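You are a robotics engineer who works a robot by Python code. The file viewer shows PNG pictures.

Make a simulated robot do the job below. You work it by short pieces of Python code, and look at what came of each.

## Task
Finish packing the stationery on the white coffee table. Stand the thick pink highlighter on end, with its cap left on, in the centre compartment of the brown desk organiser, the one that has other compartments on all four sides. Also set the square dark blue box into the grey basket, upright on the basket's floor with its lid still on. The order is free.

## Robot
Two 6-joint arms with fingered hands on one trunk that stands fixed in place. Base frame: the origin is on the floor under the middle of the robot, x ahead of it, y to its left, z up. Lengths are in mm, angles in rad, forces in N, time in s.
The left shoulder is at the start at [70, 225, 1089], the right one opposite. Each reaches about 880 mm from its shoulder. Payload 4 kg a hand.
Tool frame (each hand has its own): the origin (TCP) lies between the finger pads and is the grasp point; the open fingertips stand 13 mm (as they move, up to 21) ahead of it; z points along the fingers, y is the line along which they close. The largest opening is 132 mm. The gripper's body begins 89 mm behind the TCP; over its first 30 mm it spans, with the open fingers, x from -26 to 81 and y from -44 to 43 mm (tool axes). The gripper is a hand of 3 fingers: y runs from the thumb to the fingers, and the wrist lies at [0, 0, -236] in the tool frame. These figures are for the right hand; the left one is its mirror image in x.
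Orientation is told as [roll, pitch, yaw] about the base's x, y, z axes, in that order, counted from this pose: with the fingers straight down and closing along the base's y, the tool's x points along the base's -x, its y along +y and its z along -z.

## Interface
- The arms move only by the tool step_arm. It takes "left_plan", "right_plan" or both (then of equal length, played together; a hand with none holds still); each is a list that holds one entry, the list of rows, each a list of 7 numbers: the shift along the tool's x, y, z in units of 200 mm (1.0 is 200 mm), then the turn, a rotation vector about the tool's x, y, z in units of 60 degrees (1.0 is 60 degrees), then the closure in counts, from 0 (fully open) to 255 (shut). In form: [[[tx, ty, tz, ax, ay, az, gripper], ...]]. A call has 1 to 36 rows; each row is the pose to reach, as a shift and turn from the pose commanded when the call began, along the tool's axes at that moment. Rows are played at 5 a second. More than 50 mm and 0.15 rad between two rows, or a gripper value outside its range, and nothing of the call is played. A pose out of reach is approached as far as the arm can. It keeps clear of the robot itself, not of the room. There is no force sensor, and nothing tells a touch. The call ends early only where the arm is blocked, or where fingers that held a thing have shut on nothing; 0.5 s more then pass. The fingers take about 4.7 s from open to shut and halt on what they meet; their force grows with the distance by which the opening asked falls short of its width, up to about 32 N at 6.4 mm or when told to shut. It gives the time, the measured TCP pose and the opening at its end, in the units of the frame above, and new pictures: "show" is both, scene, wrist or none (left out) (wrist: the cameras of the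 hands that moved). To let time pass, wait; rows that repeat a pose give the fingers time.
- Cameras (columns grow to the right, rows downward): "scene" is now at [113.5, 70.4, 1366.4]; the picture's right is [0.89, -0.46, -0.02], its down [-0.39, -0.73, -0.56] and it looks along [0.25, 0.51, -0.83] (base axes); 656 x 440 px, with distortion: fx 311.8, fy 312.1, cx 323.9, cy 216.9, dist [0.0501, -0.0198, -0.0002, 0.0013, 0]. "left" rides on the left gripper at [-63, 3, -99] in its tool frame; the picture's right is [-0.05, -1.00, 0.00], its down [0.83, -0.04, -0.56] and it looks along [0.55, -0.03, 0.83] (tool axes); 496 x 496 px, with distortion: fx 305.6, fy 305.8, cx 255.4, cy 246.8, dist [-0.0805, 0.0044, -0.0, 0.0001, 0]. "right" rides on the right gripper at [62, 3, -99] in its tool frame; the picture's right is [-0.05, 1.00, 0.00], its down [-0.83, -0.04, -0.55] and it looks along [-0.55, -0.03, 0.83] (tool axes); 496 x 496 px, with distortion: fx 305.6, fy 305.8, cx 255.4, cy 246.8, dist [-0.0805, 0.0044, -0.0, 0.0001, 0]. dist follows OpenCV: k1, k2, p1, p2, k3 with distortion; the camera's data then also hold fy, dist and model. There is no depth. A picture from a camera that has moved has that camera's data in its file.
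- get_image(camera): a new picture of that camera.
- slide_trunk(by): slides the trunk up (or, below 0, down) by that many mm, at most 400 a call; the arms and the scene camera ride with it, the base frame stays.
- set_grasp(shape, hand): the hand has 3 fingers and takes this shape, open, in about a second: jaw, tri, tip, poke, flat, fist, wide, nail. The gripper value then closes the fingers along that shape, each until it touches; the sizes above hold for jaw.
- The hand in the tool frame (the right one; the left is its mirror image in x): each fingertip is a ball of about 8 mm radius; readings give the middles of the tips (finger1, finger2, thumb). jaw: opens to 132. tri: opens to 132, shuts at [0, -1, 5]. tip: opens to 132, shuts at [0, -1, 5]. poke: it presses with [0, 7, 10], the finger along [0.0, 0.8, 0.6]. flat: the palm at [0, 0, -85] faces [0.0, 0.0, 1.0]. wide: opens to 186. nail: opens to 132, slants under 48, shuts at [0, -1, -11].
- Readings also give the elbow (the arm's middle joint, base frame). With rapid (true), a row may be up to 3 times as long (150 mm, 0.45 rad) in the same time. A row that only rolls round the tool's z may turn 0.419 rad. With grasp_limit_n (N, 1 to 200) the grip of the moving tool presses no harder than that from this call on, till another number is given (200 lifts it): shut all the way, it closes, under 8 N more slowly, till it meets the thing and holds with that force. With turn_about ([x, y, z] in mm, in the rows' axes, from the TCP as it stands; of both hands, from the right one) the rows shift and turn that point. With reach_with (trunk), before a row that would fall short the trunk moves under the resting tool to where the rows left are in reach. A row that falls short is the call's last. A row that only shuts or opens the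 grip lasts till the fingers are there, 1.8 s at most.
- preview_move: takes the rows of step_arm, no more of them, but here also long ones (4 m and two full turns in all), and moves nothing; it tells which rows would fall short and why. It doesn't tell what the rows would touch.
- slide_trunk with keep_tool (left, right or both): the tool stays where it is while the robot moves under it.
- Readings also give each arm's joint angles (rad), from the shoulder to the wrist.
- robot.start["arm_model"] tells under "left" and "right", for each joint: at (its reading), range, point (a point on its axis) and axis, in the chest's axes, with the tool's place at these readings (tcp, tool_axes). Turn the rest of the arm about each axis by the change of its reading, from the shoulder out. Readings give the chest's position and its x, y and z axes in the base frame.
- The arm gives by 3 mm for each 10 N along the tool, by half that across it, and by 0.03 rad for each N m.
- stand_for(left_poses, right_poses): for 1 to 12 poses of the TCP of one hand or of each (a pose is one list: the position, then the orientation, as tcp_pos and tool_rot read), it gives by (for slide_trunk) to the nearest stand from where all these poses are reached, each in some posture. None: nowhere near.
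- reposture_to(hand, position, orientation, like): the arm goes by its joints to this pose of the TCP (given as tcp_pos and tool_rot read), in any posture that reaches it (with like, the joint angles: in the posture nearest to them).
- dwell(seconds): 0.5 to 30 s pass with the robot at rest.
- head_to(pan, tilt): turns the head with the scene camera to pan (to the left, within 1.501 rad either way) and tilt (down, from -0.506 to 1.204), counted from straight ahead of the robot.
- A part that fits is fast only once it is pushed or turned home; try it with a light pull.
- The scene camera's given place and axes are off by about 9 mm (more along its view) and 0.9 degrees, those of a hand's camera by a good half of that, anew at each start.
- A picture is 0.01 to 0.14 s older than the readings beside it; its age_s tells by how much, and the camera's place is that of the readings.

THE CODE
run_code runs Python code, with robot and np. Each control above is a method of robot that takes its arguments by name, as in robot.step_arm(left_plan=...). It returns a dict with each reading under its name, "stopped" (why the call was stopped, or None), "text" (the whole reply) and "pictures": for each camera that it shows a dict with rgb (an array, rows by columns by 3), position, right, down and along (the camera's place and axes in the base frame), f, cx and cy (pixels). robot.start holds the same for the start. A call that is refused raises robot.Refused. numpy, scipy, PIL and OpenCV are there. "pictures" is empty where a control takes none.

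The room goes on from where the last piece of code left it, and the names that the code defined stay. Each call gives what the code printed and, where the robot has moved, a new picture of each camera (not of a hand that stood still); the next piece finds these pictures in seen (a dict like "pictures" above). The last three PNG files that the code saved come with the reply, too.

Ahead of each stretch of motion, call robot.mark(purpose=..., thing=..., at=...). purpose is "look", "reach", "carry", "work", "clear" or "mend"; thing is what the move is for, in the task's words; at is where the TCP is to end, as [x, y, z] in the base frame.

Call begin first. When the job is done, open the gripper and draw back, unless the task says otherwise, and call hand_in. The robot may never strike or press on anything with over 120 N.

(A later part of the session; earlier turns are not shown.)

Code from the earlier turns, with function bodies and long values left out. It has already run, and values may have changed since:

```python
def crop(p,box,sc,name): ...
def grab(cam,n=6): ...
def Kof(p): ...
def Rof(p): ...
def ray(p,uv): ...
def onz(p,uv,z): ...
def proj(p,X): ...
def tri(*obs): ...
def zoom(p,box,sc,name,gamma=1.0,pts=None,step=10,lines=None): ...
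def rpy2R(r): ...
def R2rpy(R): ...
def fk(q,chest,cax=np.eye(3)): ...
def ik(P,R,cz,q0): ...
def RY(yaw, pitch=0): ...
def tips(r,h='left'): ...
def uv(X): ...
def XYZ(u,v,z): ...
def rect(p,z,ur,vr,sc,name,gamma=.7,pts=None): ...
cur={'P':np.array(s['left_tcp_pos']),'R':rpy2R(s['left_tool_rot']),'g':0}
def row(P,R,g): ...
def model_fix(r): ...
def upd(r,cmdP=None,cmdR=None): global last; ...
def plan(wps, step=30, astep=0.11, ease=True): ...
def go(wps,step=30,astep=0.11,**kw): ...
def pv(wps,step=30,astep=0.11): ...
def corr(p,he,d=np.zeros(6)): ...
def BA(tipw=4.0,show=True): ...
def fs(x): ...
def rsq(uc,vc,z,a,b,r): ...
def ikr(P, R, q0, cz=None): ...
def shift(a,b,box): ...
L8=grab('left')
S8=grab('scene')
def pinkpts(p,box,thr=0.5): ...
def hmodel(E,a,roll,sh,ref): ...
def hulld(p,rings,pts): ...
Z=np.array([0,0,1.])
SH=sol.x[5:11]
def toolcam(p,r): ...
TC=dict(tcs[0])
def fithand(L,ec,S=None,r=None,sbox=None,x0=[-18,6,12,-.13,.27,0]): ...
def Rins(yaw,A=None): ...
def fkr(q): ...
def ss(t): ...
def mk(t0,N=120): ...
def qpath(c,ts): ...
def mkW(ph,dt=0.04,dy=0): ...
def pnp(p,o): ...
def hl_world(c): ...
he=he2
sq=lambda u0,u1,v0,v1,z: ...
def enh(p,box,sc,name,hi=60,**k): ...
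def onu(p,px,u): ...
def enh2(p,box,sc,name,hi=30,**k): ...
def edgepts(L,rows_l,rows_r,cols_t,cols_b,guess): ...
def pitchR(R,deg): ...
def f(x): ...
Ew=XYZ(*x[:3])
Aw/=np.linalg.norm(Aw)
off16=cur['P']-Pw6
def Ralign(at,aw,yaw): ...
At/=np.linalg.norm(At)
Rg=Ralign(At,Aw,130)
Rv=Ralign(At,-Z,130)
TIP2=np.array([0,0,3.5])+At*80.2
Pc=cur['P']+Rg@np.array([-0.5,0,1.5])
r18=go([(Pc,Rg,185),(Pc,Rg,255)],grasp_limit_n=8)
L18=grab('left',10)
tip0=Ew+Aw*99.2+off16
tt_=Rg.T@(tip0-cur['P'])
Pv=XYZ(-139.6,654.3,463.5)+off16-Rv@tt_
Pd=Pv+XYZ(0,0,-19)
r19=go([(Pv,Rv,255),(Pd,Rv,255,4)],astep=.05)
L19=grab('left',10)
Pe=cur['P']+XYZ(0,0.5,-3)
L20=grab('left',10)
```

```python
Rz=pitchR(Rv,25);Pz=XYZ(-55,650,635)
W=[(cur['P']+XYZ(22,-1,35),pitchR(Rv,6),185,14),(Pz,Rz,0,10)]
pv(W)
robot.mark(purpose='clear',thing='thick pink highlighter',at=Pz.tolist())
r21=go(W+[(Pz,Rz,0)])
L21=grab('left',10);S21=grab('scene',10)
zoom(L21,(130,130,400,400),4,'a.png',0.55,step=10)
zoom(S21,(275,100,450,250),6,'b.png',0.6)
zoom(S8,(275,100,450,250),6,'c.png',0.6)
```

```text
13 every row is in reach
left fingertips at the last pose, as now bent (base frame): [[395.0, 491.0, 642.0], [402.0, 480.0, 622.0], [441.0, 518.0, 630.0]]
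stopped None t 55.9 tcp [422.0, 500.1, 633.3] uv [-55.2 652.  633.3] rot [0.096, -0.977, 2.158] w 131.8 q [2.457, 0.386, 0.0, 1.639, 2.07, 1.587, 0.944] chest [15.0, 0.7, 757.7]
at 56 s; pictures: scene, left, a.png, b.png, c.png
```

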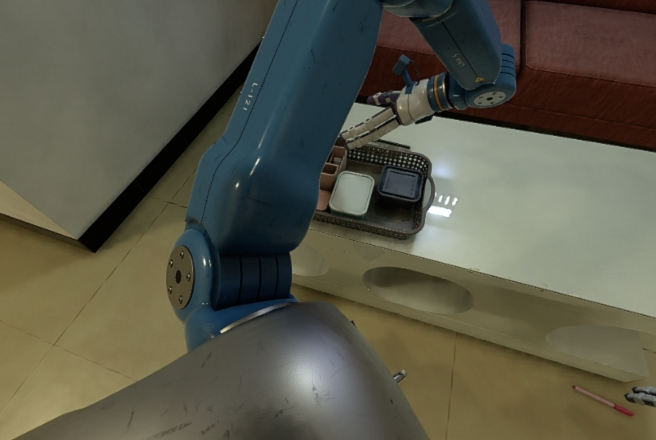

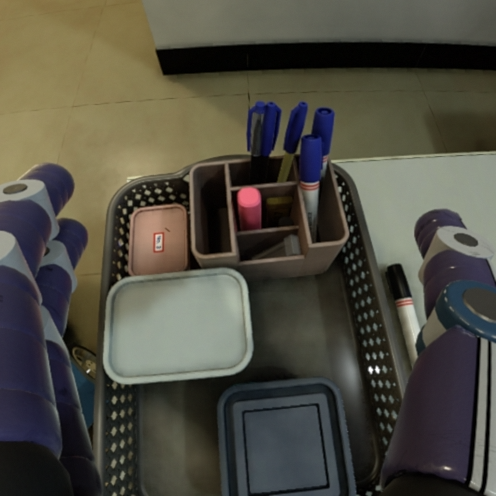

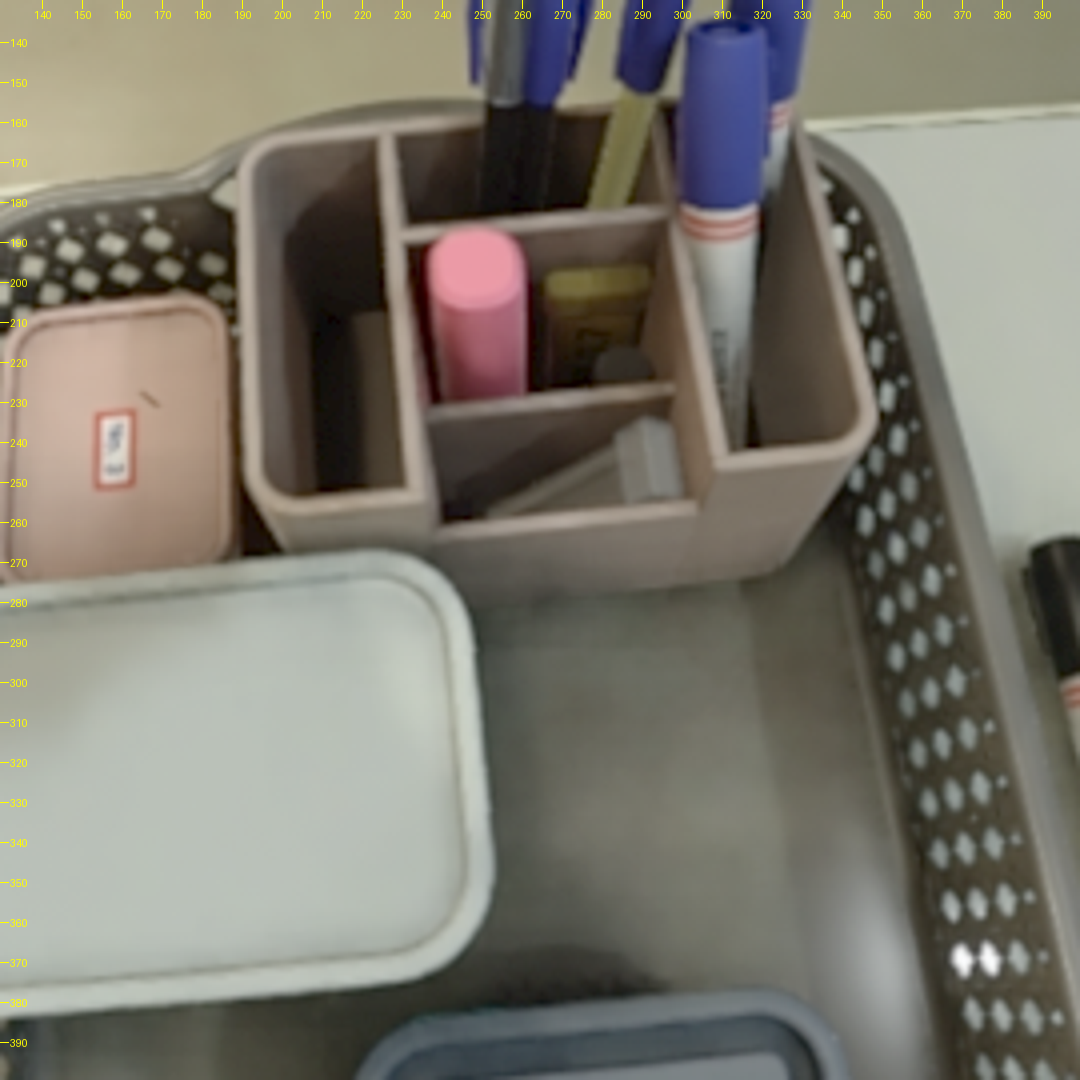

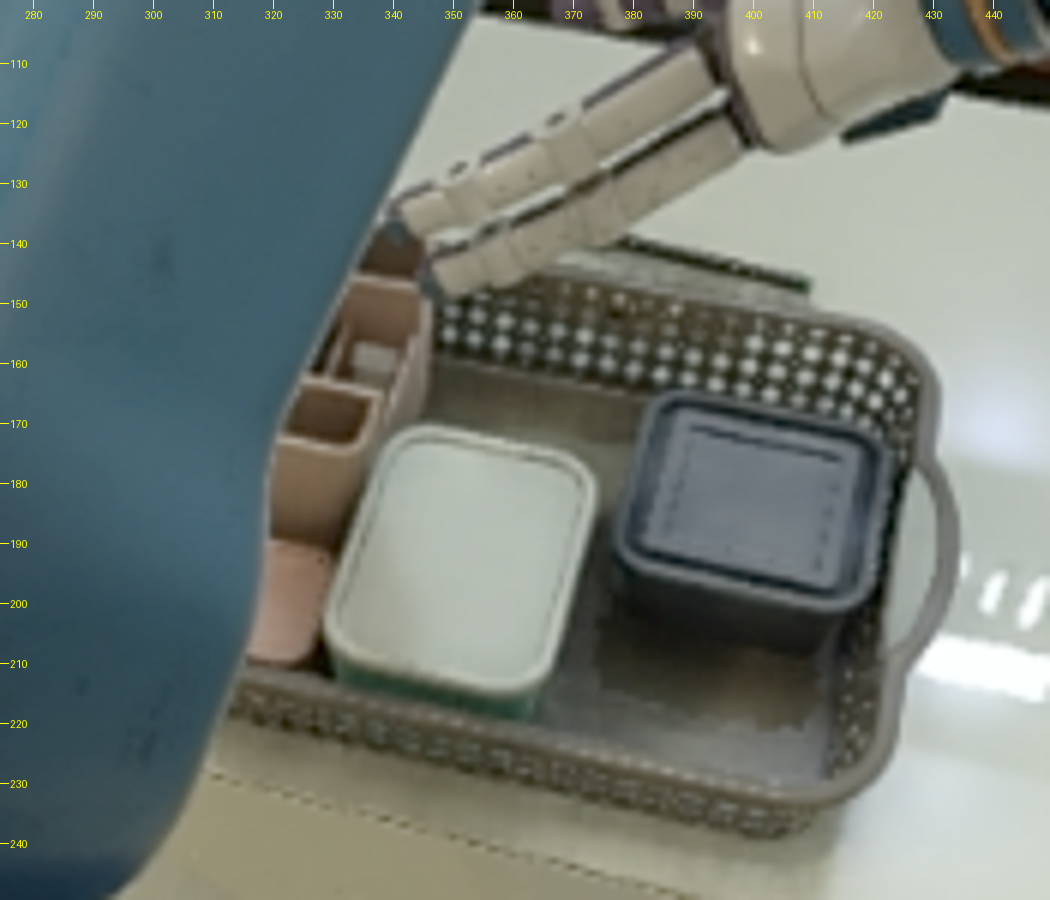

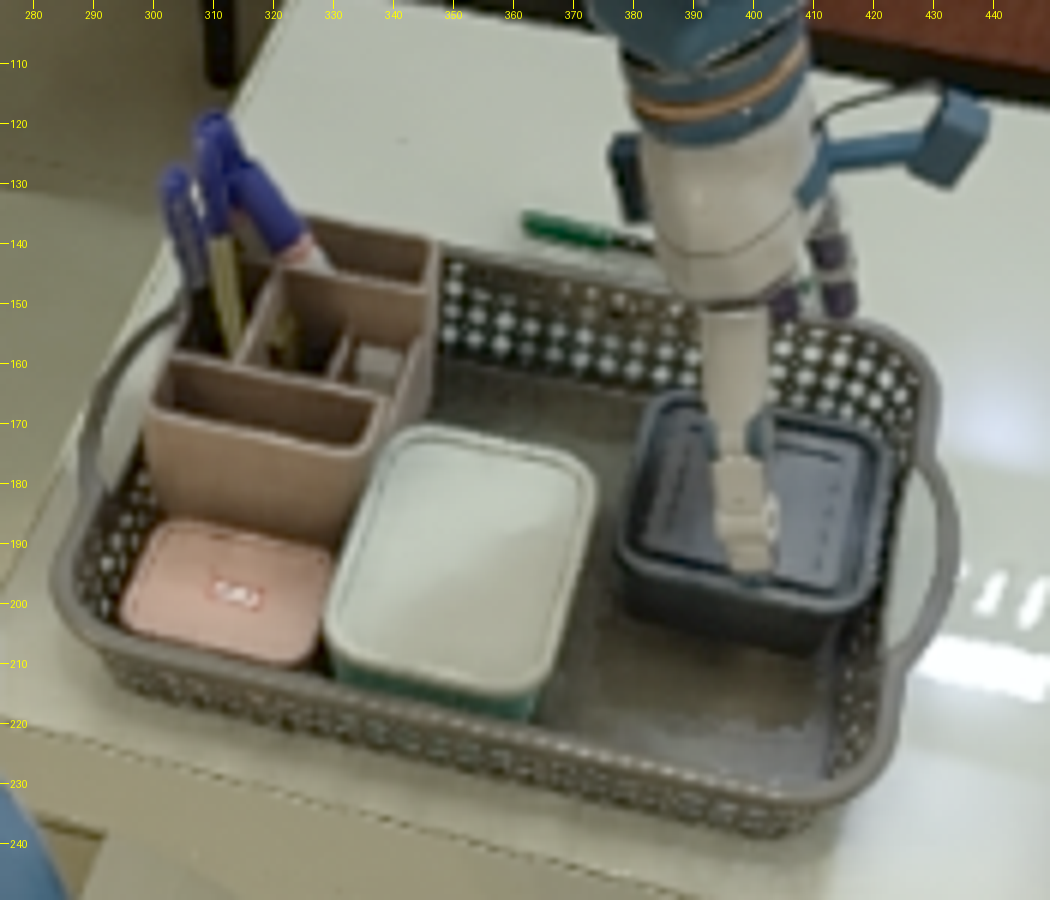

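```python
c21=pnp(L21,{'nearR':(233.5,253),'lownearR':(238.5,263),'lownearM':(236.5,232.5),'nearM':(228,188.5),'farR':(309.5,244.5),'lowfarR':(303.5,256),'lowfarM':(298,226.5),'nearL':(226,161.5)})
c20=pnp(L20,{'nearR':(203.5,382.5),'lownearR':(216.5,410),'lownearM':(217,338.5),'nearM':(205.5,246.5),'lowfarR':(371,391.5),'lowfarM':(346.5,326.5),'nearL':(206,206.5)})
for cc,px,w in ((c20,(245.7,249),50.5),(c21,(248,194.8),24.2)):
    o,d=ray(cc,px);dist=2*9.95*305.6/w/(d@cc['along']);print('top by width',uv(o+d*dist),'at u=-139.5',onu(cc,px,-139.5))
c8=corr(L8,he);print('lid',[uv(tri((c8,a),(corr(L21,he),b))[0]) for a,b in [((191,270),(319.5,403)),((306,274),(242,410.5))]])
```

```text
pnp [ 1.961 -2.926 -0.504 -0.004  0.001 -0.003] [ 0.  -0.1 -0.3 -0.5  0.4  0.1  0.4 -0.4  0.3  0.5  0.2  0.3 -0.5  0.1 -0.5  0.1  0.4 -0.6 -0.1 -0.4  0.1 -0.3]
pnp [ 1.009 -3.545 -0.418  0.     0.001 -0.006] [-0.7  0.2  0.7 -0.9  1.6  0.2 -0.  -1.2  0.1  1.2 -0.8  0.2 -1.   0.5  0.2 -0.7 -0.1  0.   0.1 -0.6]
top by width [-139.2  653.3  511.1] at u=-139.5 [-139.5  653.3  510.8]
top by width [-135.3  652.6  518.2] at u=-139.5 [-139.5  652.7  511.2]
lid [array([ 26.9, 697.2, 455. ]), array([ 27.2, 632.8, 454.8])]
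at 56 s; pictures: none, as the robot has not moved
```

Request:
hand_in()

```text
Handed in.
```

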